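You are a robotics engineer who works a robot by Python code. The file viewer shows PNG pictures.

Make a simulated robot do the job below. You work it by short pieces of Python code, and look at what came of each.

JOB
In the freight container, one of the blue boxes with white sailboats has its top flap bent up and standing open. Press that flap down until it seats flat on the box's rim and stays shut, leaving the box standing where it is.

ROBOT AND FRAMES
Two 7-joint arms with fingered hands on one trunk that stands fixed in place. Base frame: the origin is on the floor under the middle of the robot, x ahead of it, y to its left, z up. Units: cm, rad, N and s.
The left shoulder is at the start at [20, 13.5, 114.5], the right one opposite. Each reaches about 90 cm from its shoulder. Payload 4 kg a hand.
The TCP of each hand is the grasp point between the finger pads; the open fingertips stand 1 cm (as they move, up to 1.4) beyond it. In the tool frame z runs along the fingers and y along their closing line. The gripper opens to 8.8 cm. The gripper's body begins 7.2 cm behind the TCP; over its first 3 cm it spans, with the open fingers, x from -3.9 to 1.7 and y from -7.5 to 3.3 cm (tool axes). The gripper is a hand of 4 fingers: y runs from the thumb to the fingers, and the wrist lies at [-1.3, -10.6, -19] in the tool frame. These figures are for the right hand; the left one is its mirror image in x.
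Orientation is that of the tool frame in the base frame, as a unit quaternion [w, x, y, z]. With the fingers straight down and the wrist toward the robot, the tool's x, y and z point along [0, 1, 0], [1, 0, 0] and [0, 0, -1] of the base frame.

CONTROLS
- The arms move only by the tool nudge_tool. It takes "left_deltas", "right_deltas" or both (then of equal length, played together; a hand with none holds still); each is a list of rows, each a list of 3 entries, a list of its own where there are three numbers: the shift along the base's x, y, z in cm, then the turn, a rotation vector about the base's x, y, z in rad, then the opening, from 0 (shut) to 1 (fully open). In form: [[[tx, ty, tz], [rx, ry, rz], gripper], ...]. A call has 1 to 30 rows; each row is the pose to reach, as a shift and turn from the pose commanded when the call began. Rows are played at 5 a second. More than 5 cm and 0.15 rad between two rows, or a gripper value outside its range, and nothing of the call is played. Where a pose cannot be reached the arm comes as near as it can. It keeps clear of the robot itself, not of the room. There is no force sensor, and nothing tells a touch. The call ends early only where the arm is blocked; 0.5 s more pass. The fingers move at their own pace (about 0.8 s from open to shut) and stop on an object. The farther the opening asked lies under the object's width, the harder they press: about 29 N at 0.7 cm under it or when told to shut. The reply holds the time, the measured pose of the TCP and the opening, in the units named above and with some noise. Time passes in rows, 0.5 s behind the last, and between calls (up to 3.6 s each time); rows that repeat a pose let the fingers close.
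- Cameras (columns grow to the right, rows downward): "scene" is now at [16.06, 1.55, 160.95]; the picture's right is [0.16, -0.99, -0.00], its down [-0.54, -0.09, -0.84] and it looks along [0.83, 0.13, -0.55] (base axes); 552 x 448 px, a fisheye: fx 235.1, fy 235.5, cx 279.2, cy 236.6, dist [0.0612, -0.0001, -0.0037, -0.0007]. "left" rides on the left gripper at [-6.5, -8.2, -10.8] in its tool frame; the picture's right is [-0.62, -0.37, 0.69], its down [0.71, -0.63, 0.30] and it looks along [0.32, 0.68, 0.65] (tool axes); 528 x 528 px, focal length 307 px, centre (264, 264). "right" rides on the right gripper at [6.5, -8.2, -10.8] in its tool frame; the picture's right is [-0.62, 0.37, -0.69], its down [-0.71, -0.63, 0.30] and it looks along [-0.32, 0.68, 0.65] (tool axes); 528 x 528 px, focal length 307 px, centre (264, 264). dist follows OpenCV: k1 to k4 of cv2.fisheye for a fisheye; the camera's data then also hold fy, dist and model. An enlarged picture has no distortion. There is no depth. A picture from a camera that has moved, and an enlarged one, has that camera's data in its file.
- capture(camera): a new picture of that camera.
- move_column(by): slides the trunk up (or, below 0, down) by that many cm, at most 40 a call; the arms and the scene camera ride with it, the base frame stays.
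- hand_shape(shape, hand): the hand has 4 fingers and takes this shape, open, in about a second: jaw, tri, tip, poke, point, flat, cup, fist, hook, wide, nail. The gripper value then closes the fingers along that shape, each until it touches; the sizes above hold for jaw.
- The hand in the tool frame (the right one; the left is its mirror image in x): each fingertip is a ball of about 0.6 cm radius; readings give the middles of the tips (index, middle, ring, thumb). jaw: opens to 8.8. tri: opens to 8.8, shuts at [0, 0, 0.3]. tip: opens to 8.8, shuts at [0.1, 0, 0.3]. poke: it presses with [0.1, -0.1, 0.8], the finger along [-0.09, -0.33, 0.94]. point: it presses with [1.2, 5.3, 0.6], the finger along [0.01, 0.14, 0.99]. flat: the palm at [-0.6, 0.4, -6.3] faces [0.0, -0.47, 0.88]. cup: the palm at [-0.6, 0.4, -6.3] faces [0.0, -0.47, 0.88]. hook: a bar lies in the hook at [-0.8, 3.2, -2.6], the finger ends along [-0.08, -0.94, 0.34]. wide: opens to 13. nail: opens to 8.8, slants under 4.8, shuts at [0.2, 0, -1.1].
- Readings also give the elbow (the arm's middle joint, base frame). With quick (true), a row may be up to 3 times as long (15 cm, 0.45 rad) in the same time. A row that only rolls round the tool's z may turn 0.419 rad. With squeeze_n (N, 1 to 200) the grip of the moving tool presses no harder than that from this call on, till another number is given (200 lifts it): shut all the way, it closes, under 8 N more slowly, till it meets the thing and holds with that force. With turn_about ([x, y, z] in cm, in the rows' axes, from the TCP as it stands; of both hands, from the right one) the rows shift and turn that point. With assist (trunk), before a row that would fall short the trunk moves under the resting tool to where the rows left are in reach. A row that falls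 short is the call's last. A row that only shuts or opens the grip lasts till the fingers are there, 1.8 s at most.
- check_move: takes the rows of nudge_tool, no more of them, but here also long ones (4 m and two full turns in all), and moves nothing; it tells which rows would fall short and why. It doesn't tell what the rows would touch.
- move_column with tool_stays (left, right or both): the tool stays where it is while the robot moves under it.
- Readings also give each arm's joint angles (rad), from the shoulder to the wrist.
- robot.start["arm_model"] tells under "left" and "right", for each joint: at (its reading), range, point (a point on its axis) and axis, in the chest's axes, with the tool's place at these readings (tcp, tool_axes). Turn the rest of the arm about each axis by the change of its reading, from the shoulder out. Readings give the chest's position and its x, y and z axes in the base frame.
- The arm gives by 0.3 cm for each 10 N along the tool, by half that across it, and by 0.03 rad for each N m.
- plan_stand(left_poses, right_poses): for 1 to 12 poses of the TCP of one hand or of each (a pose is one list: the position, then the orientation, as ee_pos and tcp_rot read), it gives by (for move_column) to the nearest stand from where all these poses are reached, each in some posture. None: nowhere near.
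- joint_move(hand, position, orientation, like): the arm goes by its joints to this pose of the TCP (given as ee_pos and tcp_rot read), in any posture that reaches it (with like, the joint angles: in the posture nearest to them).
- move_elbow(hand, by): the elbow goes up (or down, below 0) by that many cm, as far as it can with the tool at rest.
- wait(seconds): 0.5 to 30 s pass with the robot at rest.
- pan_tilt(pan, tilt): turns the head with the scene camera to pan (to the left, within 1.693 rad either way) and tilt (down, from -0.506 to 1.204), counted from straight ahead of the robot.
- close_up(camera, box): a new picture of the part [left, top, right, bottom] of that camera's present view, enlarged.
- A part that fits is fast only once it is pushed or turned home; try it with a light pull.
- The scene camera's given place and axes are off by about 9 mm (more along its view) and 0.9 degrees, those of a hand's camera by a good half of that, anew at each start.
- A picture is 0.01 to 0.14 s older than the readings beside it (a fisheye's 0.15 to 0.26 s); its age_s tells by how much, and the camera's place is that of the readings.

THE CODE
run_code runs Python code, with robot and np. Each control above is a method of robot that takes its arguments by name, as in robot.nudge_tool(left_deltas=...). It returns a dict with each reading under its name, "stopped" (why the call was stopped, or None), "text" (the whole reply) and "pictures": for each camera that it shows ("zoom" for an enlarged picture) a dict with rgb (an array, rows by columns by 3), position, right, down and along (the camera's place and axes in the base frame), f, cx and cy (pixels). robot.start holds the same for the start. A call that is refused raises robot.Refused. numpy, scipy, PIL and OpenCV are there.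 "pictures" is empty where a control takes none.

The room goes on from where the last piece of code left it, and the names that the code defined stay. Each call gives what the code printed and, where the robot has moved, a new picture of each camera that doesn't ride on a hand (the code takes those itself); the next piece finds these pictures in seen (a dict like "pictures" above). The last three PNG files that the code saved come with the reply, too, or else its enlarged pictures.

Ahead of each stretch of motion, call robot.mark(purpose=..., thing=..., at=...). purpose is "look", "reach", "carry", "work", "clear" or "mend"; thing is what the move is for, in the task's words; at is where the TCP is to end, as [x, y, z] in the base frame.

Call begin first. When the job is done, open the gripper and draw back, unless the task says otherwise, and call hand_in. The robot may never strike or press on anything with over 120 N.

Request:
begin()

```text
The code runs in /workdir/runs/start0.
time: 0.0
left_ee_pos: [61.29, 24.94, 110.68]
left_tcp_rot: [-0.001, 0.707, 0.707, -0.001]
left_grip_width: 8.74
left_shape: jaw
left_fingertips: [[-0.52, 4.95, 0.18], [0.85, 5.03, 0.28], [2.24, 5.02, 0.0], [0.09, -5.03, 0.13]]
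left_joint angles: [0.407, 0.115, 0.014, 2.243, 0.935, 0.29, -1.236]
left_elbow: [27.11, 16.59, 149.97]
right_ee_pos: [56.96, -28.82, 102.2]
right_tcp_rot: [0.0, 0.707, 0.708, 0.0]
right_grip_width: 8.75
right_shape: jaw
right_fingertips: [[0.46, 4.8, 0.18], [-0.92, 4.93, 0.3], [-2.29, 5.01, -0.05], [0.11, -4.95, 0.06]]
right_joint angles: [0.391, 0.281, -0.194, 2.402, 1.843, 0.394, -2.311]
right_elbow: [32.45, -19.18, 148.11]
trunk travel left (down, up): [-60.0, 17.0]
chest position: [20.03, -0.06, 114.41]
chest axes: [[1.0, -0.0002, -0.0013], [0.0002, 1.0, 0.0], [0.0013, 0.0, 1.0]]
head pan, tilt: [0.157, 0.576]
at 0 s; pictures: scene
```

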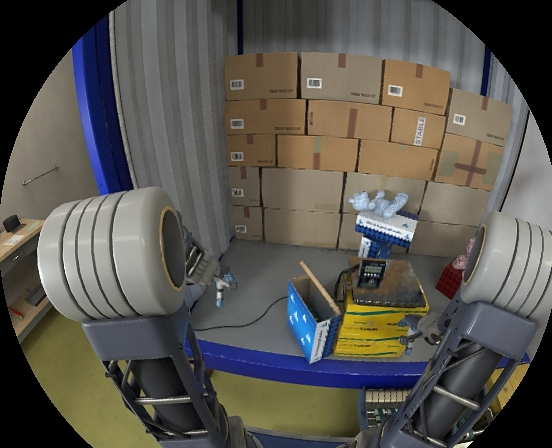

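```python
from PIL import Image
print(robot.start.keys())
s=robot.start['pictures']['scene']
print({k:v for k,v in s.items() if k!='rgb'})
z=robot.close_up(camera='scene',box=[260,230,380,380])
print(z['text'])
z0=z['pictures']['zoom']
print({k:v for k,v in z0.items() if k!='rgb'}, z0['rgb'].shape)
Image.fromarray(z0['rgb']).save('z0.png')
l=robot.capture(camera='left'); r=robot.capture(camera='right')
L0=l['pictures']['left'];R0=r['pictures']['right']
Image.fromarray(L0['rgb']).save('l0.png');Image.fromarray(R0['rgb']).save('r0.png')
print(robot.start['arm_model'])
```

```text
dict_keys(['stopped', 'text', 'time', 'left_ee_pos', 'left_tcp_rot', 'left_grip_width', 'left_shape', 'left_fingertips', 'left_joint angles', 'left_elbow', 'right_ee_pos', 'right_tcp_rot', 'right_grip_width', 'right_shape', 'right_fingertips', 'right_joint angles', 'right_elbow', 'trunk travel left (down, up)', 'chest position', 'chest axes', 'head pan, tilt', 'pictures', 'arm_model'])
{'position': array([ 16.06,   1.55, 160.95]), 'right': array([ 1.562e-01, -9.877e-01, -2.000e-04]), 'down': array([-0.5388, -0.085 , -0.8381]), 'along': array([ 0.8278,  0.131 , -0.5455]), 'f': 235.1, 'cx': 279.2, 'cy': 236.6, 'fy': 235.5, 'dist': array([ 0.0612, -0.0001, -0.0037, -0.0007]), 'model': 'fisheye', 'age_s': 0.187}
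3.13 times; it has an f, cx and cy of its own
{'position': array([ 16.06,   1.55, 160.95]), 'right': array([ 1.562e-01, -9.877e-01, -2.000e-04]), 'down': array([-0.5388, -0.085 , -0.8381]), 'along': array([ 0.8278,  0.131 , -0.5455]), 'f': 736.4, 'cx': 122.7, 'cy': 21.7, 'age_s': 0.187} (552, 552, 3)
{'left': {'at': [0.40736, 0.11589, 0.01326, 2.2424, 0.93497, 0.29007, -1.23622], 'range': [[-2.16421, 2.16421], [-1.46608, 2.05949], [-2.56563, 2.56563], [0.03491, 2.56563], [-2.86234, 2.86234], [-2.00713, 2.00713], [-3.00197, 3.00197]], 'point': [[-0.13, 13.5, -14.95], [-0.15, 13.5, 0.05], [0.99, 14.0, 10.79], [7.03, 16.57, 35.43], [16.12, 20.34, 30.81], [30.31, 26.21, 15.43], [34.53, 26.21, 9.84]], 'axis': [[-0.0013, 0.0, 1.0], [-0.3962, 0.9182, -0.0005], [-0.1049, -0.0459, -0.9934], [-0.384, 0.9233, -0.0021], [-0.6528, -0.27, 0.7078], [-0.7534, 0.3285, -0.5696], [-0.6031, 0.0001, 0.7977]], 'slides': [False, False, False, False, False, False, False], 'tcp': [40.93, 24.95, -3.54], 'tool_axes': [[0.0002, 1.0, 0.0], [1.0, -0.0002, 0.0016], [0.0016, 0.0, -1.0]]}, 'right': {'at': [0.39008, 0.28187, -0.19303, 2.40122, 1.84272, 0.3941, -2.31134], 'range': [[-2.16421, 2.16421], [-1.46608, 2.05949], [-2.56563, 2.56563], [0.03491, 2.56563], [-2.86234, 2.86234], [-2.00713, 2.00713], [-3.00197, 3.00197]], 'point': [[-0.13, -13.5, -14.95], [-0.15, -13.5, 0.05], [2.62, -14.64, 10.44], [12.04, -19.29, 33.68], [18.44, -23.92, 26.2], [26.05, -30.08, 6.8], [30.27, -30.08, 1.22]], 'axis': [[0.0013, 0.0, -1.0], [0.3803, 0.9249, 0.0005], [0.256, -0.1057, 0.9609], [0.5437, 0.8376, -0.0527], [0.3501, -0.2834, -0.8928], [0.5887, -0.6748, 0.4451], [0.603, -0.0001, -0.7977]], 'slides': [False, False, False, False, False, False, False], 'tcp': [36.67, -28.82, -12.16], 'tool_axes': [[0.0002, 1.0, 0.0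], [1.0, -0.0002, 0.0015], [0.0015, 0.0, -1.0]]}}
at 0 s; pictures: z0.png, l0.png, r0.png
```

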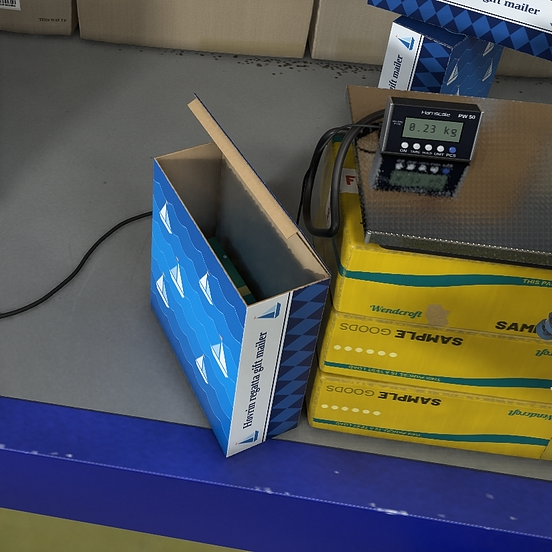

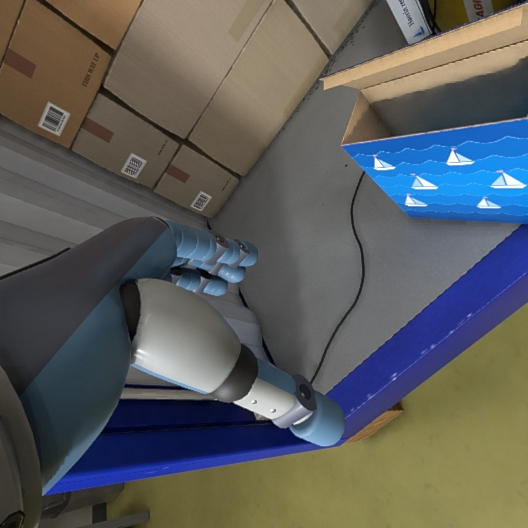

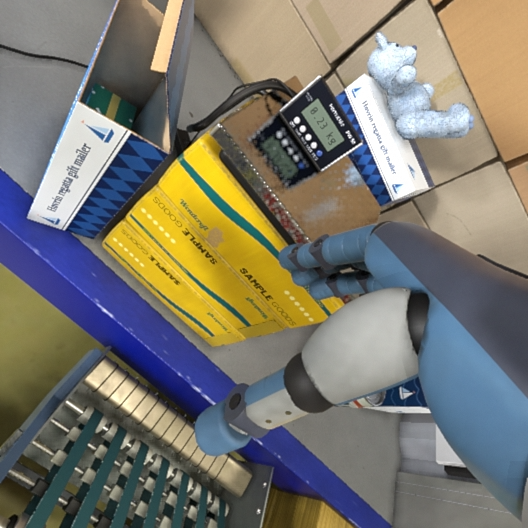

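```python
def zoom(cam,box,name):
    z=robot.close_up(camera=cam,box=box)
    p=z['pictures']['zoom']
    Image.fromarray(p['rgb']).save(name+'.png')
    print(name,z['text'],{k:v for k,v in p.items() if k!='rgb'},p['rgb'].shape)
    return p
ZS=zoom('scene',[275,250,355,330],'zs')
ZL=zoom('left',[300,0,528,228],'zl')
ZR=zoom('right',[10,0,250,240],'zr')
```

```text
zs 6.34 times; it has an f, cx and cy of its own {'position': array([ 16.06,   1.55, 160.95]), 'right': array([ 1.562e-01, -9.877e-01, -2.000e-04]), 'down': array([-0.5388, -0.085 , -0.8381]), 'along': array([ 0.8278,  0.131 , -0.5455]), 'f': 1489.5, 'cx': 31.3, 'cy': -84.6, 'age_s': 0.187} (552, 552, 3)
zl 2.32 times; it has an f, cx and cy of its own {'position': array([ 53.05,  18.59, 121.51]), 'right': array([-0.3689, -0.6207, -0.6919]), 'down': array([-0.6307,  0.714 , -0.3042]), 'along': array([ 0.6828,  0.3241, -0.6548]), 'f': 710.0, 'cx': -83.4, 'cy': 611.4, 'age_s': 0.025} (528, 528, 3)
zr 2.20 times; it has an f, cx and cy of its own {'position': array([ 48.79, -22.26, 112.94]), 'right': array([ 0.3698, -0.6199,  0.6921]), 'down': array([-0.6286, -0.7154, -0.3049]), 'along': array([ 0.6842, -0.3223, -0.6542]), 'f': 674.5, 'cx': 558.8, 'cy': 580.8, 'age_s': 0.037} (528, 528, 3)
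at 0 s; pictures: zs.png, zl.png, zr.png
```

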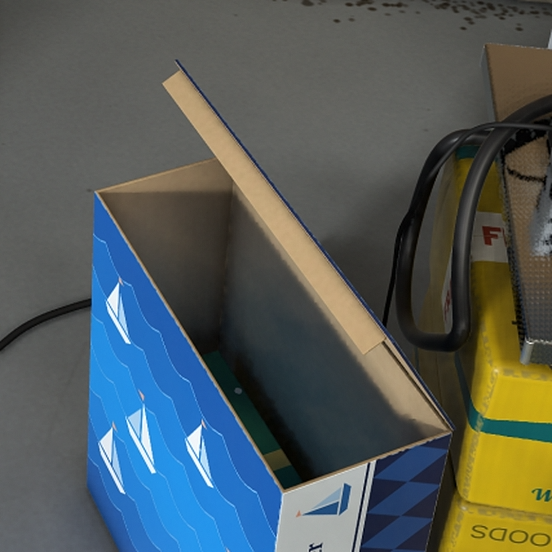

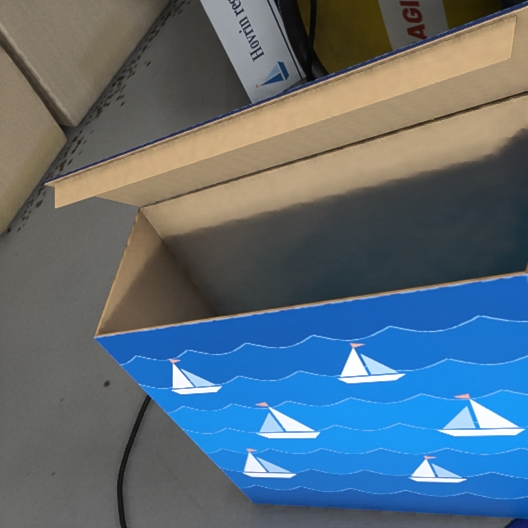

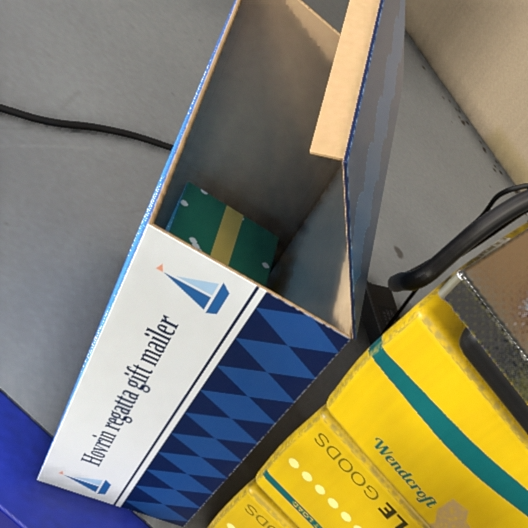

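```python
def ray(p,u,v):
    d=p['along']+p['right']*(u-p['cx'])/p['f']+p['down']*(v-p['cy'])/p['f']
    return np.array(p['position'],float),d/np.linalg.norm(d)
def tri(obs):
    A=np.zeros((3,3));b=np.zeros(3);R=[ray(*o) for o in obs]
    for o,d in R:
        M=np.eye(3)-np.outer(d,d);A+=M;b+=M@o
    X=np.linalg.solve(A,b)
    return X,[round(float(np.linalg.norm(np.cross(X-o,d))),2) for o,d in R]
def proj(p,X):
    d=np.array(X)-p['position'];z=d@p['along']
    return np.array([p['cx']+p['f']*(d@p['right'])/z,p['cy']+p['f']*(d@p['down'])/z])
P={}
for n,o in dict(A=[(ZS,95,192),(ZL,96,337)],B=[(ZS,216,158),(ZL,140,207)],C=[(ZS,282,491),(ZR,149,224)],D=[(ZS,452,431),(ZR,351,338)],
  E=[(ZS,177,60),(ZL,46,184)],F=[(ZS,387,335),(ZR,344,162)],Lf=[(ZS,163,82),(ZL,56,208)],Ln=[(ZS,364,354),(ZR,310,153),(ZL,510,60)],Ln2=[(ZR,310,153),(ZL,510,60)],
  bot=[(z0,226,458),(ZR,38,479)]).items():
    X,e=tri(o);P[n]=X;print(n,X.round(2),e)
for a,b in ['AB','CD','AC','BD','BE','DF','EF']:
    print(a,b,np.linalg.norm(P[a]-P[b]).round(2),(P[b]-P[a]).round(2))
```

```text
A [109.56  10.99  72.47] [0.6, 0.6]
B [109.76   1.16  77.78] [0.77, 0.77]
C [79.36 -5.18 76.76] [0.62, 0.62]
D [ 84.57 -16.31  78.21] [0.55, 0.55]
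E [112.71   5.07  85.04] [0.64, 0.64]
F [ 82.91 -10.64  88.13] [0.34, 0.34]
Lf [111.26   6.    83.75] [0.61, 0.61]
Ln [84.04 -8.88 85.53] [0.9, 0.61, 0.47]
Ln2 [84.47 -8.57 85.64] [0.25, 0.25]
bot [80.35 -5.09 37.1 ] [1.14, 1.14]
A B 11.17 [ 0.2  -9.83  5.3 ]
C D 12.37 [  5.21 -11.13   1.46]
A C 34.52 [-30.2  -16.17   4.28]
B D 30.66 [-25.19 -17.47   0.44]
B E 8.76 [2.95 3.9  7.26]
D F 11.55 [-1.66  5.67  9.92]
E F 33.83 [-29.8  -15.71   3.1 ]
at 0 s; pictures: none, as the robot has not moved
```

```python
ZS2=zoom('scene',[280,295,355,370],'zs2')
ZL2=zoom('left',[310,55,410,155],'zl2')
ZR2=zoom('right',[65,55,185,175],'zr2')
```

```text
zs2 6.03 times; it has an f, cx and cy of its own {'position': array([ 16.06,   1.55, 160.95]), 'right': array([ 1.562e-01, -9.877e-01, -2.000e-04]), 'down': array([-0.5388, -0.085 , -0.8381]), 'along': array([ 0.8278,  0.131 , -0.5455]), 'f': 1417.8, 'cx': 14.2, 'cy': -358.1, 'age_s': 0.187} (552, 552, 3)
zl2 5.28 times; it has an f, cx and cy of its own {'position': array([ 53.05,  18.59, 121.51]), 'right': array([-0.3689, -0.6207, -0.6919]), 'down': array([-0.6307,  0.714 , -0.3042]), 'along': array([ 0.6828,  0.3241, -0.6548]), 'f': 1618.8, 'cx': -242.9, 'cy': 1103.5, 'age_s': 0.025} (528, 528, 3)
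zr2 4.40 times; it has an f, cx and cy of its own {'position': array([ 48.79, -22.26, 112.94]), 'right': array([ 0.3698, -0.6199,  0.6921]), 'down': array([-0.6286, -0.7154, -0.3049]), 'along': array([ 0.6842, -0.3223, -0.6542]), 'f': 1349.0, 'cx': 875.6, 'cy': 919.6, 'age_s': 0.037} (528, 528, 3)
at 0 s; pictures: zs2.png, zl2.png, zr2.png
```

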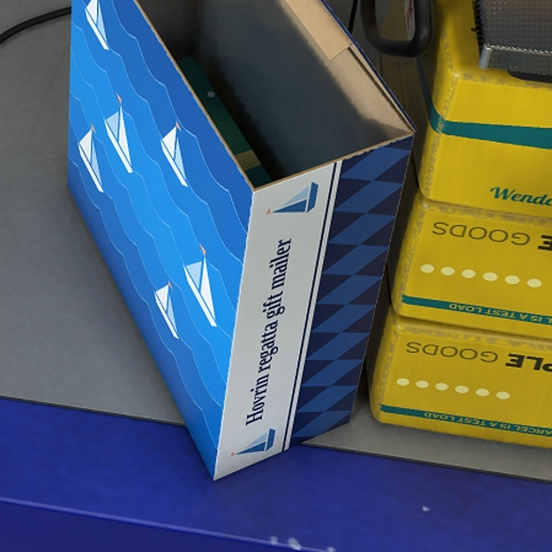

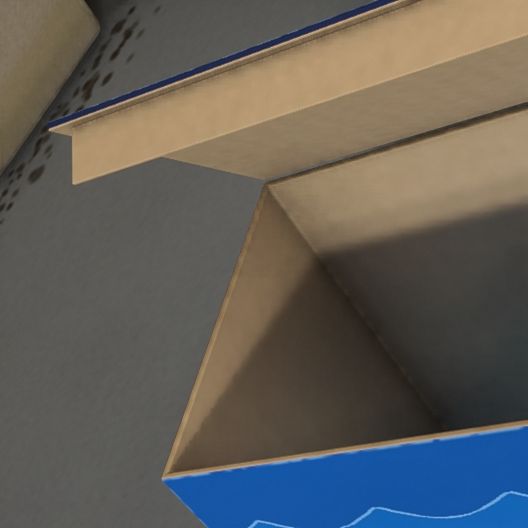

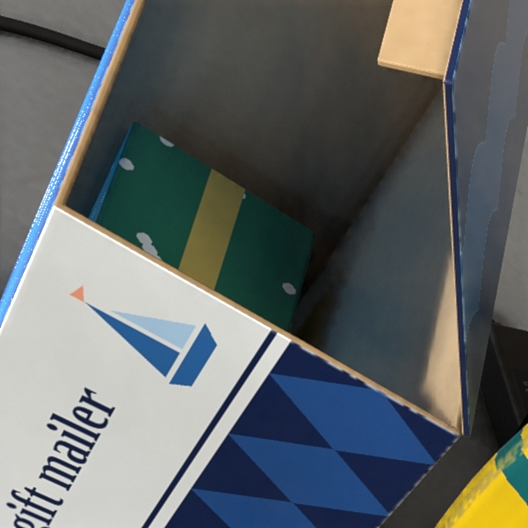

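```python
ZS3=zoom('scene',[330,170,480,320],'zs3')
ZS4=zoom('scene',[400,230,552,400],'zs4')
ZR3=zoom('right',[300,300,528,528],'zr3')
```

```text
zs3 2.59 times; it has an f, cx and cy of its own {'position': array([ 16.06,   1.55, 160.95]), 'right': array([ 1.562e-01, -9.877e-01, -2.000e-04]), 'down': array([-0.5388, -0.085 , -0.8381]), 'along': array([ 0.8278,  0.131 , -0.5455]), 'f': 608.1, 'cx': -133.4, 'cy': 245.2, 'age_s': 0.187} (552, 552, 3)
zs4 1.07 times; it has an f, cx and cy of its own {'position': array([ 16.06,   1.55, 160.95]), 'right': array([ 1.562e-01, -9.877e-01, -2.000e-04]), 'down': array([-0.5388, -0.085 , -0.8381]), 'along': array([ 0.8278,  0.131 , -0.5455]), 'f': 252.0, 'cx': 11.5, 'cy': 11.5, 'age_s': 0.187} (552, 552, 3)
zr3 2.32 times; it has an f, cx and cy of its own {'position': array([ 48.79, -22.26, 112.94]), 'right': array([ 0.3698, -0.6199,  0.6921]), 'down': array([-0.6286, -0.7154, -0.3049]), 'along': array([ 0.6842, -0.3223, -0.6542]), 'f': 710.0, 'cx': -83.4, 'cy': -83.4, 'age_s': 0.037} (528, 528, 3)
at 0 s; pictures: zs3.png, zs4.png, zr3.png
```

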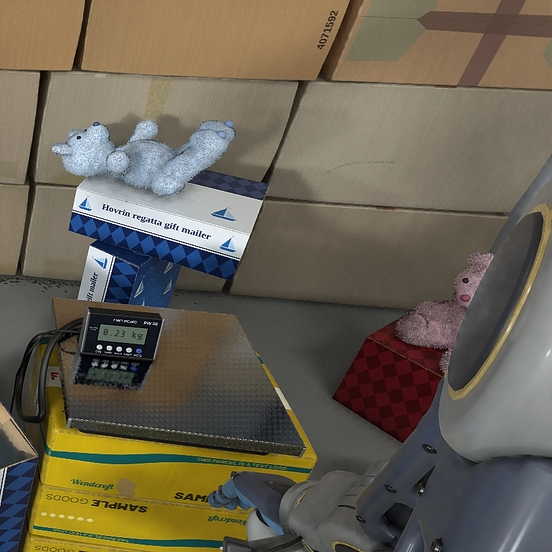

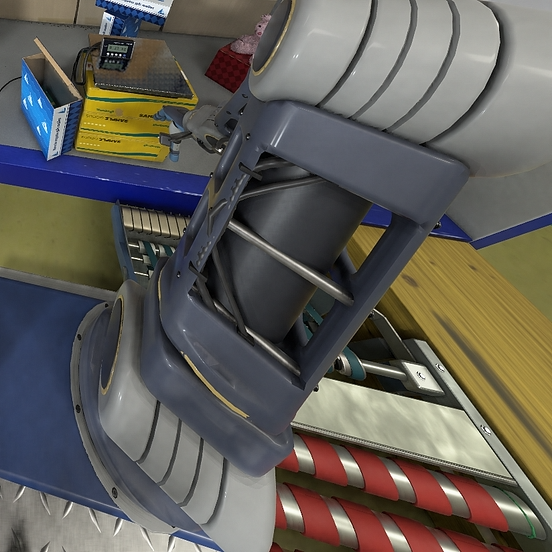

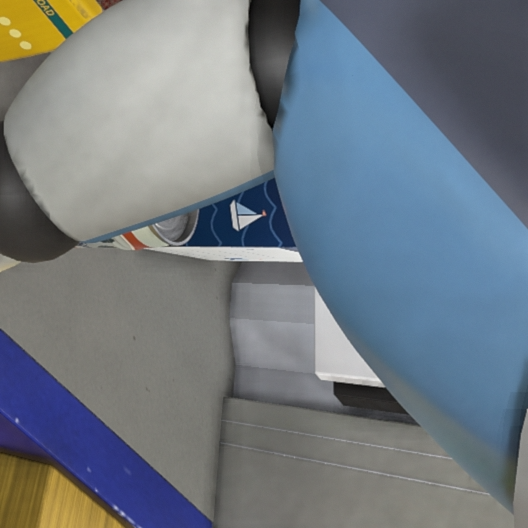

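```python
from scipy.optimize import least_squares
from scipy.spatial.transform import Rotation as Rot
def corr(p,c):
    R=Rot.from_rotvec(c[3:]).as_matrix()
    q=dict(p);q['position']=np.array(p['position'])+c[:3]
    for k in ('right','down','along'): q[k]=R@np.array(p[k])
    return q
def model(x):
    cx,cy,zt,yaw,L,W,H,th,lip,ins,Wf=x[:11]
    u=np.array([np.cos(yaw),np.sin(yaw),0]);w=np.array([np.sin(yaw),-np.cos(yaw),0]);z=np.array([0,0,1.])
    C=np.array([cx,cy,zt]);A=C+L*u;D=C+W*w;B=D+L*u
    f=-w*np.cos(th)+z*np.sin(th); n=w*np.sin(th)+z*np.cos(th)
    M=dict(A=A,B=B,C=C,D=D,Ab=A-H*z,Cb=C-H*z,Db=D-H*z,E=B+Wf*f,F=D+Wf*f,Lf=B+(Wf-.35)*f-lip*n-ins*u,Ln=D+(Wf-.35)*f-lip*n+ins*u)
    for i in range(6):
        M['s%d'%i]=C+x[11+2*i]*u-x[12+2*i]*z
    M.update(u=u,w=w,f=f,n=n)
    return M
obs=[('s',ZS,'A',95,192),('s',ZS,'B',216,158),('s',ZS,'C',282,491),('s',ZS,'D',452,431),('s',ZS,'E',177,60),('s',ZS,'Lf',163,82),('s',ZS,'Ln',364,354),
('s',ZS2,'C',253,190),('s',ZS2,'D',414,131),('s',ZS2,'Cb',215,480),('s',ZS2,'Ab',68,185),
('l',ZL2,'A',163,479),('l',ZL2,'B',266,181),('l',ZL2,'E',49,126),('l',ZL2,'Lf',74,184),('l',ZL,'Ab',253,502),('l',ZL,'Ln',510,60),
('r',ZR2,'C',55,206),('r',ZR2,'D',463,434),('r',ZR2,'F',449,82),('r',ZR2,'Ln',378,63),('r',ZR,'Cb',38,479),
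('s',ZS,'s0',120,281),('l',ZL,'s0',173,361),('s',ZS,'s1',203,423),('l',ZL,'s1',355,345),('s',ZS,'s2',141,396),('l',ZL,'s2',262,404),
('s',ZS,'s3',113,426),('l',ZL,'s3',247,451),('s',ZS2,'s4',203,248),('l',ZL,'s4',462,397),('s',ZS2,'s5',167,283),('l',ZL,'s5',427,458)]
def res(x,verbose=False):
    M=model(x);c=dict(s=x[23:29],l=x[29:35],r=x[35:41]);r=[]
    for cam,p,n,u,v in obs:
        e=(proj(corr(p,c[cam]),M[n])-[u,v])/p['f']/0.0015
        if verbose: print(cam,n,(e*0.0015*p['f']).round(1))
        r+=list(e)
    for k,s in (('s',1),('l',.6),('r',.6)):
        r+=list(c[k][:3]/(0.55*s))+list(c[k][3:]/(0.0095*s))
    return np.array(r)
x0=np.r_[80,-5,77,.5,32,12,35,1.2,2,1,12,[25,5,12,5,20,10,20,20,5,10,8,20],np.zeros(18)]
S=least_squares(res,x0);X=S.x
cov=np.linalg.inv(S.jac.T@S.jac);sd=np.sqrt(np.diag(cov))
print(X[:11].round(3),sd[:11].round(2),X[23:].round(3),S.cost);res(X,True)
M=model(X)
for k in M: print(k,M[k].round(2))
```

```text
[80.927 -4.362 75.396  0.539 31.162 13.275 37.962  1.066  1.987  0.742
 13.302] [0.42 0.29 0.5  0.01 0.3  0.14 0.4  0.   0.06 0.07 0.14] [-0.284  0.58  -0.103  0.005 -0.013 -0.002 -0.036 -0.251  0.305  0.005
 -0.001  0.001  0.138  0.042 -0.268  0.006  0.006  0.001] 52.83239069781483
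s A [-2.6  0.5]
s B [17.8 -5.9]
s C [0.8 1. ]
s D [-2.  -1.1]
s E [-4.  2.]
s Lf [-4.2  2.5]
s Ln [-1.5 -0.8]
s C [0.6 0.7]
s D [-1.2  0.6]
s Cb [-0.5 -1.3]
s Ab [-2.6 -0.2]
l A [-1.7 -1. ]
l B [0.4 2.2]
l E [1.9 0.2]
l Lf [-1.4 -0.3]
l Ab [-0.1  0.6]
l Ln [ 0.3 -0.3]
r C [0.8 0.6]
r D [-2.9 -1.2]
r F [0.5 2. ]
r Ln [ 1.  -1.8]
r Cb [-0.1  0.1]
s s0 [-1.4  0.5]
l s0 [ 0.1 -0.2]
s s1 [0.4 0.4]
l s1 [-0.1 -0. ]
s s2 [-0.2 -0.3]
l s2 [0.1 0. ]
s s3 [-2.  -0.5]
l s3 [ 0.3 -0.1]
s s4 [0.3 0.5]
l s4 [-0.1 -0.1]
s s5 [2.6 1. ]
l s5 [-0.5 -0. ]
A [107.67  11.63  75.4 ]
B [114.49   0.24  75.4 ]
C [80.93 -4.36 75.4 ]
D [ 87.74 -15.76  75.4 ]
Ab [107.67  11.63  37.43]
Cb [80.93 -4.36 37.43]
Db [ 87.74 -15.76  37.43]
E [111.18   5.76  87.04]
F [ 84.44 -10.23  87.04]
Lf [109.74   6.73  85.77]
Ln [84.27 -8.5  85.77]
s0 [102.95   8.81  70.35]
s1 [90.1   1.13 70.01]
s2 [98.74  6.29 61.9 ]
s3 [103.29   9.01  52.1 ]
s4 [85.55 -1.6  61.6 ]
s5 [89.34  0.67 50.8 ]
u [0.86 0.51 0.  ]
w [ 0.51 -0.86  0.  ]
f [-0.25  0.42  0.88]
n [ 0.45 -0.75  0.48]
at 0 s; pictures: none, as the robot has not moved
```

```python
obs=[o for o in obs if not(o[0]=='s' and o[2]=='B')]
S=least_squares(res,X);X=S.x
cov=np.linalg.inv(S.jac.T@S.jac);sd=np.sqrt(np.diag(cov))
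print(X[:11].round(3),sd[:11].round(2),X[23:].round(3),S.cost);res(X,True)
M=model(X)
for k in M: print(k,M[k].round(2))
# scale & surroundings
cs,cl,cr=X[23:29],X[29:35],X[35:41]
for n,o in dict(dispTL=[(corr(z0,cs),391,97),(corr(R0,cr),320,76)],dispTR=[(corr(z0,cs),483,106),(corr(R0,cr),360,142)],plateNL=[(corr(z0,cs),366,232),(corr(R0,cr),219,125)],
  ).items():
    print(n,tri(o))
```

```text
[81.026 -4.284 75.207  0.538 31.143 13.451 38.141  1.058  1.997  0.707
 13.428] [0.42 0.29 0.51 0.01 0.3  0.14 0.41 0.01 0.06 0.07 0.15] [-0.111  0.142 -0.191  0.004 -0.012  0.006  0.056 -0.076  0.324  0.005
  0.    -0.001 -0.016  0.025 -0.255  0.006  0.005 -0.   ] 8.443559186122815
s A [-0.2 -0.8]
s C [-0.1  0.8]
s D [ 0.3 -0.8]
s E [-0.8  0.7]
s Lf [-1.3  1. ]
s Ln [-1.1 -0.4]
s C [-0.2  0.6]
s D [0.9 1. ]
s Cb [-1.7 -1.1]
s Ab [-0.9 -0.7]
l A [-1.2 -0.5]
l B [ 1.4 -0.7]
l E [ 1.8 -0. ]
l Lf [-1.8 -0. ]
l Ab [0.1 0.7]
l Ln [-0.  -0.3]
r C [0.8 0.1]
r D [-0.7 -0.3]
r F [-0.3  1.3]
r Ln [ 0.2 -1. ]
r Cb [-0.3 -0.2]
s s0 [ 0.3 -0.5]
l s0 [0.1 0.1]
s s1 [0.9 0.1]
l s1 [-0.1  0. ]
s s2 [ 1.  -0.9]
l s2 [0.1 0.3]
s s3 [-0.6 -1.2]
l s3 [0.3 0.2]
s s4 [0.2 0.8]
l s4 [-0.2 -0.2]
s s5 [2.8 1.1]
l s5 [-0.5 -0.1]
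A [107.77  11.68  75.21]
B [114.66   0.13  75.21]
C [81.03 -4.28 75.21]
D [ 87.92 -15.83  75.21]
Ab [107.77  11.68  37.07]
Cb [81.03 -4.28 37.07]
Db [ 87.92 -15.83  37.07]
E [111.28   5.79  86.91]
F [ 84.54 -10.18  86.91]
Lf [109.87   6.77  85.62]
Ln [84.35 -8.47 85.62]
s0 [103.07   8.88  70.11]
s1 [90.18  1.18 69.8 ]
s2 [98.84  6.35 61.63]
s3 [103.41   9.08  51.77]
s4 [85.61 -1.55 61.36]
s5 [89.41  0.72 50.51]
u [0.86 0.51 0.  ]
w [ 0.51 -0.86  0.  ]
f [-0.25  0.42  0.87]
n [ 0.45 -0.75  0.49]
dispTL (array([102.77704944, -22.04204524,  96.24222096]), [0.06, 0.06])
dispTR (array([102.90072821, -34.26039198,  96.0884411 ]), [0.17, 0.17])
plateNL (array([ 85.2482578 , -18.29012237,  87.70624382]), [0.12, 0.12])
at 0 s; pictures: none, as the robot has not moved
```

```python
def q2R(q): return Rot.from_quat([q[1],q[2],q[3],q[0]])
def R2q(R):
    q=R.as_quat();return [float(q[3]),float(q[0]),float(q[1]),float(q[2])]
Rdown=Rot.from_matrix(np.array([[0,1,0],[1,0,0],[0,0,-1.]]).T)
zv=np.array([0,0,1.])
def ori(yaw,pitch,roll):
    # pitch: fingers forward; roll: hand leans to the right of its heading
    return Rot.from_rotvec([0,0,yaw])*Rot.from_rotvec([roll,0,0])*Rot.from_rotvec([0,-pitch,0])*Rdown
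TIP=np.array([0.1,-0.1,0.8]);FD=np.array([-0.09,-0.33,0.94]);BALL=TIP-0.6*FD
def ballpos(M,th,r,s,gap=0,t=0.25):
    u,w=M['u'],M['w'];f=-w*np.cos(th)+zv*np.sin(th);n=w*np.sin(th)+zv*np.cos(th)
    return M['D']+s*u+r*f+(t+0.6+gap)*n
def tcp(b,R): return b-R.apply(BALL)
cmd_p=np.array(robot.start['right_ee_pos'],float);cmd_R=q2R(robot.start['right_tcp_rot'])
def rows(poses,g=1.0):
    return [[[float(a) for a in p-cmd_p],[float(a) for a in (R*cmd_R.inv()).as_rotvec()],g] for p,R in poses]
yaw=X[3]
poses=[]
for th,r,gap,roll in [(X[7],11.8,4,.35),(X[7],11.8,0,.35),(.7,11.5,0,.25),(.35,11.3,0,.12),(0,11.3,-.5,0)]:
    R=ori(yaw,.30,roll);p=tcp(ballpos(M,th,r,15.3,gap),R);poses.append((p,R));print(p.round(1),R.apply(FD).round(2),(p+R.apply([-1.3,-10.6,-19])).round(1))
c=robot.check_move(right_deltas=rows(poses));print(c['text'])
print(robot.plan_stand(right_poses=[list(map(float,p))+R2q(R) for p,R in poses])['text'])
# cable
print(tri([(corr(ZS,cs),455,343),(corr(ZR,cr),398,284)]), tri([(corr(z0,cs),383,113),(corr(R0,cr),285,92)]))
```

```text
[100.2  -6.9  88. ] [-0.16  0.2  -0.97] [ 90.  -20.5 101.7]
[98.4 -3.9 86. ] [-0.16  0.2  -0.97] [ 88.2 -17.5  99.7]
[96.8 -1.2 83.4] [-0.11  0.12 -0.99] [ 85.8 -13.5  97.6]
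[95.7  0.6 80.1] [-0.05  0.01 -1.  ] [ 83.8 -10.1  94.8]
[95.2  1.5 75.8] [ 0.01 -0.1  -1.  ] [82.4 -7.7 90.8]
right hand would fall short: row 1, 2 (row 1: the arm is stretched; short by 3.0 cm and 0.035 rad; another posture of the arm reaches the last pose; with assist the robot looks for a place from which the rows are in reach)
right fingertips at the last pose, as now bent (base frame): [[98.9, 4.4, 77.0], [99.7, 3.2, 77.0], [100.4, 2.0, 77.2], [91.0, -0.9, 74.2]]
by: None
(array([ 91.41134356, -15.41575361,  79.43581547]), [0.47, 0.47]) (array([105.09811495, -21.21898076,  90.3154201 ]), [1.43, 1.43])
at 0 s; pictures: scene
```

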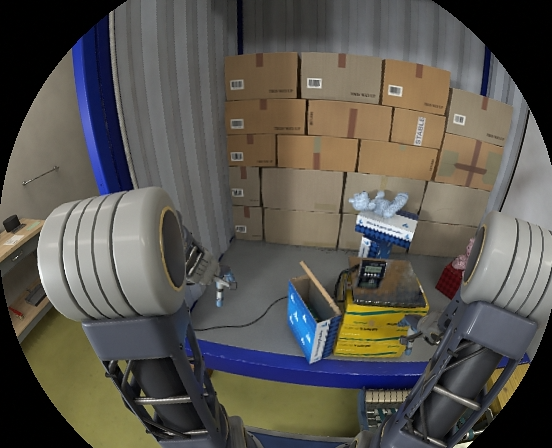

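```python
robot.mark(purpose='reach',thing='open top flap of the blue sailboat box',at=[97.0,-4.7,86.0])
h=robot.hand_shape(shape='poke',hand='right');print(h['text'])
R1=robot.capture(camera='right')['pictures']['right'];Image.fromarray(R1['rgb']).save('r1.png')
zoom('scene',[385,290,465,370],'zs5');
```

```text
time: 1.6
left_ee_pos: [61.3, 24.94, 110.7]
left_tcp_rot: [-0.001, 0.707, 0.707, -0.001]
left_grip_width: 8.74
left_shape: jaw
left_fingertips: [[-0.52, 4.95, 0.18], [0.85, 5.03, 0.28], [2.24, 5.02, 0.0], [0.09, -5.03, 0.13]]
left_joint angles: [0.405, 0.115, 0.012, 2.241, 0.929, 0.29, -1.229]
left_elbow: [27.11, 16.59, 149.97]
right_ee_pos: [56.96, -28.82, 102.22]
right_tcp_rot: [0.0, 0.707, 0.708, 0.0]
right_grip_width: 0.01
right_shape: poke
right_fingertips: [[0.11, 0.6, 0.41], [-0.78, -0.21, -3.59], [-2.11, -0.59, -4.05], [1.06, 0.24, -3.18]]
right_joint angles: [0.391, 0.281, -0.192, 2.4, 1.838, 0.393, -2.307]
right_elbow: [32.45, -19.18, 148.11]
trunk travel left (down, up): [-60.0, 17.0]
chest position: [20.03, -0.05, 114.41]
chest axes: [[1.0, 0.0, -0.0013], [0.0, 1.0, 0.0], [0.0013, 0.0, 1.0]]
head pan, tilt: [0.157, 0.576]
zs5 3.93 times; it has an f, cx and cy of its own {'position': array([ 16.06,   1.55, 160.95]), 'right': array([ 1.564e-01, -9.877e-01, -2.000e-04]), 'down': array([-0.5388, -0.0851, -0.8381]), 'along': array([ 0.8278,  0.1312, -0.5455]), 'f': 923.8, 'cx': -446.9, 'cy': -194.6, 'age_s': 0.183} (552, 552, 3)
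at 2 s; pictures: scene, r1.png, zs5.png
```

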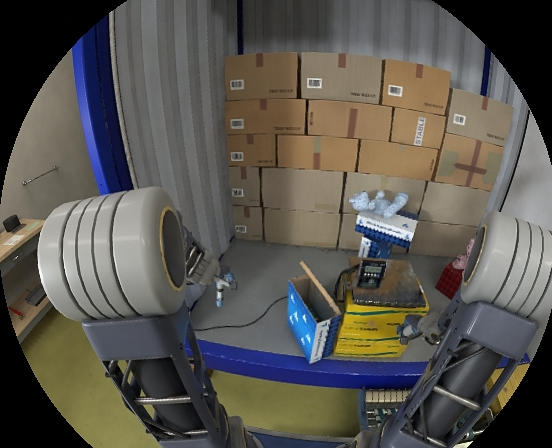

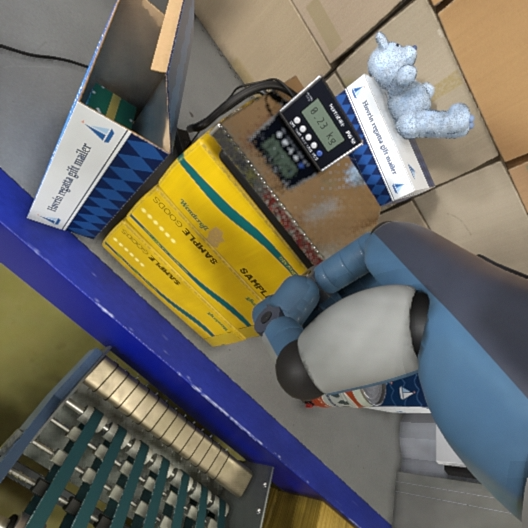

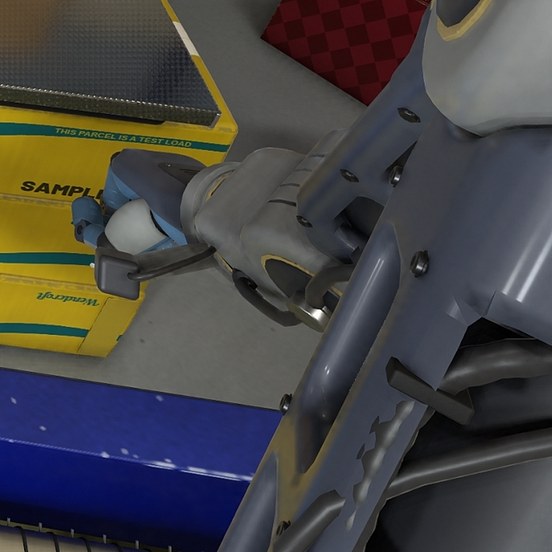

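```python
from scipy.spatial.transform import Slerp
BALL=np.array([0.11,0.6,0.41])
PITCH=.52;SS=13.8
poses=[]
for th,r,gap,roll in [(X[7],11.8,3.5,.28),(X[7],11.8,0,.28),(.7,11.5,0,.22),(.35,11.3,0,.14),(0,11.3,-.5,0.07)]:
    R=ori(yaw,PITCH,roll);p=tcp(ballpos(M,th,r,SS,gap),R);poses.append((p,R));w_=p+R.apply([-1.3,-10.6,-19]);print(p.round(1),R.apply(FD).round(2),w_.round(1),np.linalg.norm(w_-[20,-13.5,114.5]).round(1))
print(robot.check_move(right_deltas=rows(poses))['text'])
pre,Rpre=poses[0]
def bez(P,t): return (1-t)**3*P[0]+3*t*(1-t)**2*P[1]+3*t*t*(1-t)*P[2]+t**3*P[3]
B=[cmd_p,np.array([72,-21,102.5]),pre+np.array([-4,-3.5,11.]),pre]
sl=Slerp([0,1],Rot.concatenate([cmd_R,Rpre]))
N=18;app=[]
for i in range(1,N+1):
    t=i/N;e=t*t*(3-2*t)
    app.append((bez(B,e),sl(min(1,e*1.15))))
pp=np.array([cmd_p]+[a[0] for a in app]);print(pp.round(1),np.linalg.norm(np.diff(pp,axis=0),axis=1).round(1))
print(robot.check_move(right_deltas=rows(app))['text'])
```

```text
[98.2 -7.5 87.6] [ 0.06  0.25 -0.97] [ 84.4 -20.8  98.1] 66.9
[96.6 -4.9 85.9] [ 0.06  0.25 -0.97] [ 82.8 -18.2  96.4] 65.6
[95.  -2.2 83.3] [ 0.09  0.2  -0.98] [ 80.9 -14.9  94. ] 64.3
[93.9 -0.4 79.9] [ 0.13  0.13 -0.98] [ 79.4 -12.4  90.9] 63.9
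[93.4  0.5 75.6] [ 0.17  0.07 -0.98] [ 78.5 -10.9  86.7] 64.8
every row is in reach
right fingertips at the last pose, as now bent (base frame): [[93.8, 0.9, 75.6], [92.0, -1.4, 78.5], [92.3, -2.8, 78.7], [91.7, 0.4, 78.6]]
[[ 57.  -28.8 102.2]
 [ 57.4 -28.6 102.2]
 [ 58.5 -28.  102.2]
 [ 60.4 -27.1 102.2]
 [ 62.9 -25.8 102.1]
 [ 66.1 -24.2 101.9]
 [ 69.7 -22.5 101.5]
 [ 73.6 -20.5 101. ]
 [ 77.7 -18.5 100.2]
 [ 81.7 -16.5  99.2]
 [ 85.5 -14.7  97.9]
 [ 89.  -12.9  96.4]
 [ 91.8 -11.4  94.8]
 [ 94.2 -10.1  93.1]
 [ 95.9  -9.1  91.5]
 [ 97.   -8.4  90. ]
 [ 97.7  -7.9  88.8]
 [ 98.1  -7.6  87.9]
 [ 98.2  -7.5  87.6]] [0.5 1.3 2.1 2.8 3.5 4.  4.4 4.6 4.6 4.4 4.1 3.6 3.1 2.6 2.  1.5 0.9 0.3]
every row is in reach
right fingertips at the last pose, as now bent (base frame): [[98.6, -7.1, 87.6], [97.1, -9.9, 90.3], [97.4, -11.3, 90.2], [96.8, -8.1, 90.7]]
at 2 s; pictures: scene
```

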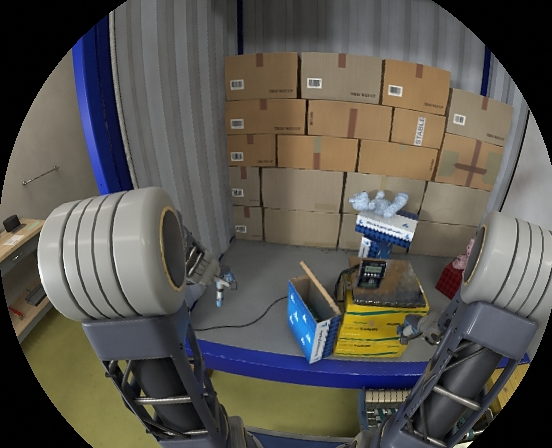

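```python
robot.mark(purpose='reach',thing='open top flap of the blue sailboat box',at=[float(a) for a in pre])
o=robot.nudge_tool(right_deltas=rows(app));print(o['stopped'],o['text'])
cmd_p,cmd_R=app[-1]
R2=robot.capture(camera='right')['pictures']['right'];Image.fromarray(R2['rgb']).save('r2.png')
L2=robot.capture(camera='left')['pictures']['left'];Image.fromarray(L2['rgb']).save('l2.png')
ZS6=zoom('scene',[275,245,375,345],'zs6')
print({k:v for k,v in R2.items() if k!='rgb'})
for k in 'ABCDEF': print(k,proj(R2,M[k]).round(0))
```

```text
None time: 6.4
left_ee_pos: [61.31, 24.93, 110.7]
left_tcp_rot: [-0.001, 0.707, 0.707, -0.001]
left_grip_width: 8.74
left_shape: jaw
left_fingertips: [[-0.52, 4.95, 0.18], [0.85, 5.03, 0.28], [2.24, 5.02, 0.0], [0.09, -5.03, 0.13]]
left_joint angles: [0.405, 0.113, 0.01, 2.243, 0.927, 0.291, -1.227]
left_elbow: [27.16, 16.49, 149.83]
right_ee_pos: [98.05, -7.51, 87.75]
right_tcp_rot: [0.007, 0.505, 0.814, 0.287]
right_grip_width: 0.01
right_shape: poke
right_fingertips: [[0.17, -0.06, 0.17], [-0.78, -0.22, -4.03], [-2.12, -0.64, -4.61], [0.51, -0.29, -3.59]]
right_joint angles: [0.133, 1.491, 0.061, 0.695, 1.628, 0.681, -1.772]
right_elbow: [55.86, -17.86, 113.61]
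right joints allow a turn about the tool's z of: [1.745, -0.175]
trunk travel left (down, up): [-60.0, 17.0]
chest position: [20.07, -0.05, 114.37]
chest axes: [[1.0, 0.0, -0.0017], [0.0, 1.0, 0.0], [0.0017, 0.0, 1.0]]
head pan, tilt: [0.157, 0.576]
zs6 4.91 times; it has an f, cx and cy of its own {'position': array([ 16.12,   1.57, 160.92]), 'right': array([ 1.564e-01, -9.877e-01, -2.000e-04]), 'down': array([-0.5391, -0.0852, -0.8379]), 'along': array([ 0.8276,  0.1312, -0.5458]), 'f': 1155.2, 'cx': 23.9, 'cy': -41.6, 'age_s': 0.204} (552, 552, 3)
{'position': array([84.84, -9.77, 94.66]), 'right': array([ 0.3947, -0.7112,  0.5816]), 'down': array([-0.0714, -0.6549, -0.7524]), 'along': array([ 0.916 ,  0.2554, -0.3093]), 'f': 306.6, 'cx': 264.0, 'cy': 264.0, 'age_s': 0.054}
A [ 99. 254.]
B [208. 315.]
C [-1042.  1148.]
D [  21. 1037.]
E [213. 201.]
F [-393. 1192.]
at 6 s; pictures: scene, r2.png, l2.png, zs6.png
```

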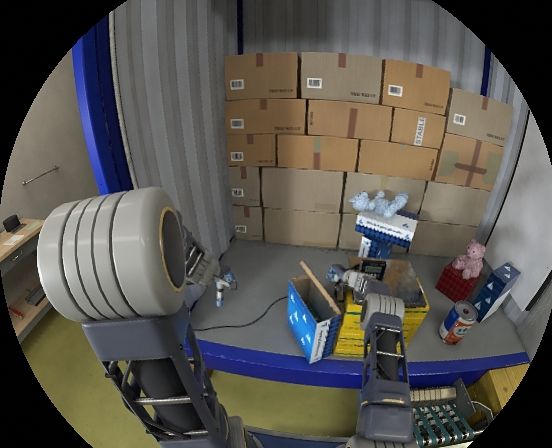

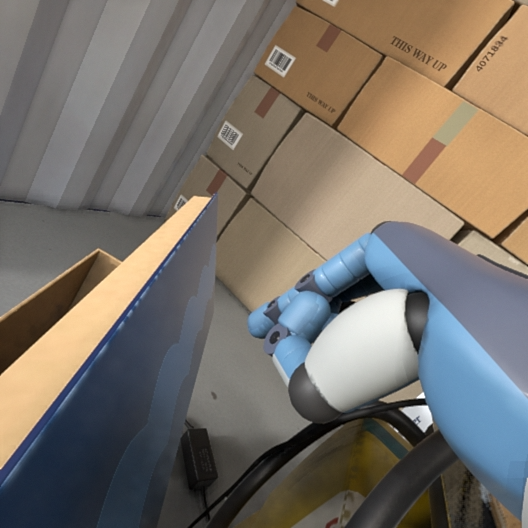

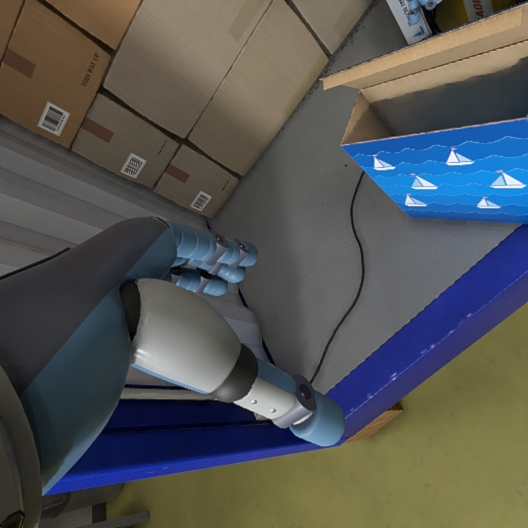

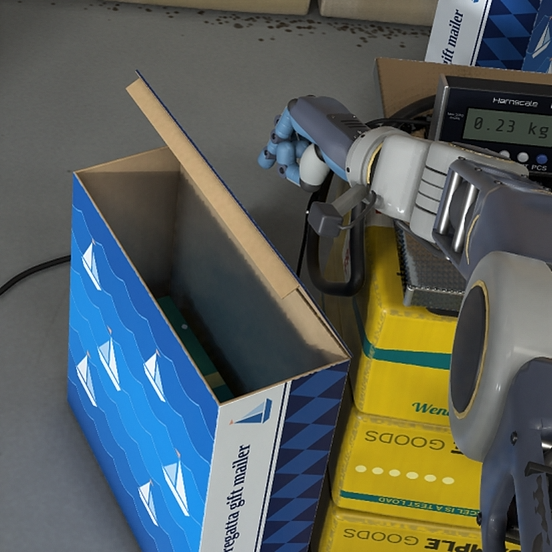

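```python
ZR4=zoom('right',[80,170,300,390],'zr4')
ZS7=zoom('scene',[430,230,540,350],'zs7')
tipw=np.array(o['right_ee_pos'])+q2R(o['right_tcp_rot']).apply(o['right_fingertips'][0])
print(tipw, proj(corr(ZS6,cs),tipw),proj(R2,tipw),proj(ZR4,tipw))
```

```text
zr4 2.40 times; it has an f, cx and cy of its own {'position': array([84.84, -9.77, 94.66]), 'right': array([ 0.3947, -0.7112,  0.5816]), 'down': array([-0.0714, -0.6549, -0.7524]), 'along': array([ 0.916 ,  0.2554, -0.3093]), 'f': 735.8, 'cx': 441.6, 'cy': 225.6, 'age_s': 0.054} (528, 528, 3)
zs7 1.07 times; it has an f, cx and cy of its own {'position': array([ 16.12,   1.57, 160.92]), 'right': array([ 1.564e-01, -9.877e-01, -2.000e-04]), 'down': array([-0.5391, -0.0852, -0.8379]), 'along': array([ 0.8276,  0.1312, -0.5458]), 'f': 252.3, 'cx': 10.9, 'cy': 10.9, 'age_s': 0.204} (552, 552, 3)
[97.96884959 -7.31084775 87.62690251] [267.81861906 166.93033727] [250.40732661 320.72842623] [408.97935721 361.74082199]
at 6 s; pictures: zr4.png, zs7.png
```

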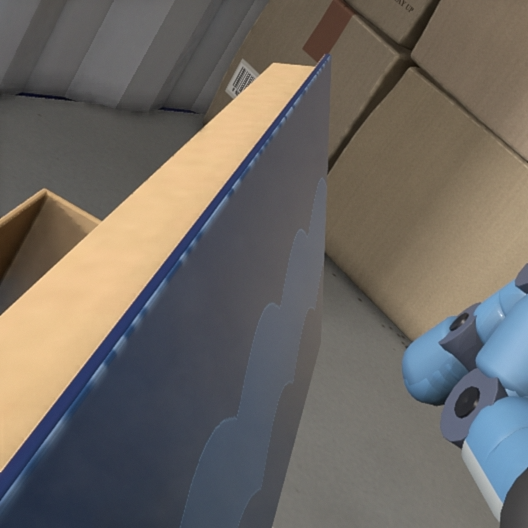

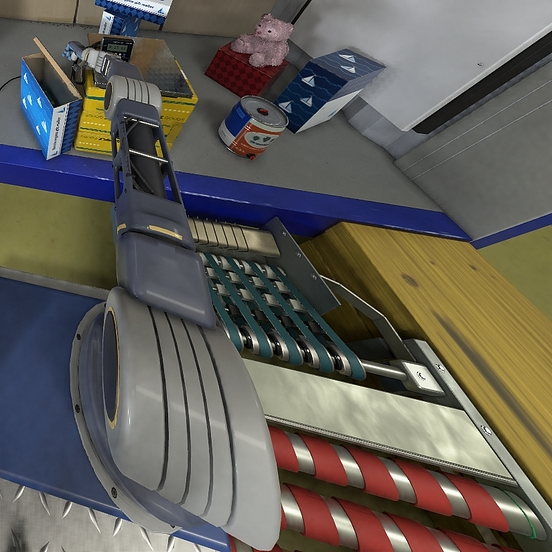

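```python
def corr2(p,c):
    Bm=np.array([p['right'],p['down'],p['along']]).T
    return corr(p,np.r_[Bm@c[:3],Bm@c[3:]])
obs2=obs+[('r',ZR4,'A',45,189),('r',ZR4,'E',329,54),('r',ZR4,'Lf',274,63)]
def res2(x,verbose=False):
    M=model(x);c=dict(s=x[23:29],l=x[29:35],r=x[35:41]);r=[]
    for cam,p,n,u,v in obs2:
        e=(proj(corr2(p,c[cam]),M[n])-[u,v])/p['f']/(0.004 if p is ZR4 else 0.0015)
        if verbose and p is ZR4: print(cam,n,(e*0.004*p['f']).round(1))
        r+=list(e)
    # free edge and hinge lines in the close view
    pc=corr2(ZR4,c['r'])
    for (u,v),P0 in (((0,487),M['E']),((274,527),M['B'])):
        o_,d=ray(pc,u,v);nn=np.cross(d,M['u']);e=(P0-o_)@nn/np.linalg.norm(nn);r.append(e/0.15)
        if verbose: print('line',e)
    e=(proj(pc,tipw)-[432,372])/10;r+=list(e)
    e2=(proj(corr2(ZS6,c['s']),tipw)-[266,160])/3;r+=list(e2)
    if verbose: print(e*10,e2*3)
    for k,s in (('s',1),('l',.6),('r',.6)):
        r+=list(c[k][:3]/(0.55*s))+list(c[k][3:]/(0.0095*s))
    return np.array(r)
x0=X.copy();x0[23:]=0
S=least_squares(res2,x0);X2=S.x
sd=np.sqrt(np.diag(np.linalg.inv(S.jac.T@S.jac)))
print(X2[:11].round(3),sd[:11].round(2),X2[23:].round(3),S.cost);res2(X2,True)
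M2=model(X2)
for k in 'ABCDEF': print(k,M2[k].round(2),M[k].round(2))
d=tipw-M2['D'];print('tip s,r,gap',d@M2['u'],d@M2['f'],d@M2['n'])
```

```text
[79.695 -4.306 76.658  0.534 30.319 13.101 37.092  1.057  1.944  0.696
 13.071] [0.21 0.17 0.27 0.   0.19 0.1  0.29 0.   0.05 0.06 0.11] [-0.171  0.63   0.67   0.012 -0.003  0.001  0.098 -0.261 -0.79   0.002
 -0.     0.007 -0.327 -0.033 -0.397  0.002 -0.009  0.002] 18.5489507291652
r A [1.  0.2]
r E [-1.8  2.5]
r Lf [-0.6  1. ]
line 0.18775034931239706
line -0.2187780643989509
[  0.45263543 -10.63627776] [-0.0040828   2.98085027]
A [105.79  11.14  76.66] [107.77  11.68  75.21]
B [112.46  -0.14  76.66] [114.66   0.13  75.21]
C [79.69 -4.31 76.66] [81.03 -4.28 75.21]
D [ 86.37 -15.58  76.66] [ 87.92 -15.83  75.21]
E [109.18   5.4   88.04] [111.28   5.79  86.91]
F [ 83.09 -10.05  88.04] [ 84.54 -10.18  86.91]
tip s,r,gap 14.195169779504528 10.144392785308513 4.3437309177399515
at 6 s; pictures: none, as the robot has not moved
```

```python
BALL=np.array([0.17,-0.06,0.17])
TH0=X2[7]
def arcpose(th,gap=0,Mx=None):
    Mx=Mx or M2
    r=np.interp(th,[0,.6,TH0],[10.7,10.7,11.2]);roll=np.interp(th,[0,TH0],[.07,.28])
    R=ori(yaw,PITCH,roll);return tcp(ballpos(Mx,th,r,14.2,gap),R),R
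c0=arcpose(TH0)
seg=[(cmd_p+(c0[0]-cmd_p)*t,c0[1]) for t in (.15,.42,.72,1.)]+[arcpose(th) for th in (TH0-.08,TH0-.16,TH0-.24,TH0-.31,TH0-.35)]
print(np.array([s[0] for s in seg]).round(1))
robot.mark(purpose='work',thing='open top flap of the blue sailboat box',at=[float(a) for a in seg[-1][0]])
o=robot.nudge_tool(right_deltas=rows(seg));print(o['stopped'],o['right_ee_pos'],o['right_tcp_rot'],o['right_fingertips'])
cmd_p,cmd_R=seg[-1];th_now=TH0-.35
R3=robot.capture(camera='right')['pictures']['right'];Image.fromarray(R3['rgb']).save('r3.png')
ZL3=zoom('left',[300,0,528,228],'zl3')
ZS8=zoom('scene',[275,250,355,330],'zs8')
```

```text
[[97.9 -7.1 87.5]
 [97.4 -6.2 87.4]
 [96.8 -5.3 87.1]
 [96.2 -4.4 87. ]
 [95.9 -3.8 86.5]
 [95.5 -3.2 85.9]
 [95.2 -2.6 85.3]
 [94.9 -2.2 84.8]
 [94.8 -1.9 84.5]]
None [94.64, -1.99, 84.52] [0.038, 0.5, 0.821, 0.271] [[0.17, -0.06, 0.17], [-0.78, -0.22, -4.03], [-2.12, -0.64, -4.61], [0.51, -0.29, -3.59]]
zl3 2.32 times; it has an f, cx and cy of its own {'position': array([ 53.08,  18.58, 121.53]), 'right': array([-0.3696, -0.6207, -0.6914]), 'down': array([-0.631 ,  0.714 , -0.3036]), 'along': array([ 0.6821,  0.3241, -0.6555]), 'f': 710.0, 'cx': -83.4, 'cy': 611.4, 'age_s': 0.03} (528, 528, 3)
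zs8 6.34 times; it has an f, cx and cy of its own {'position': array([ 16.12,   1.57, 160.92]), 'right': array([ 1.564e-01, -9.877e-01, -2.000e-04]), 'down': array([-0.5391, -0.0852, -0.8379]), 'along': array([ 0.8276,  0.1311, -0.5458]), 'f': 1489.5, 'cx': 31.3, 'cy': -84.6, 'age_s': 0.192} (552, 552, 3)
at 9 s; pictures: scene, r3.png, zl3.png, zs8.png
```

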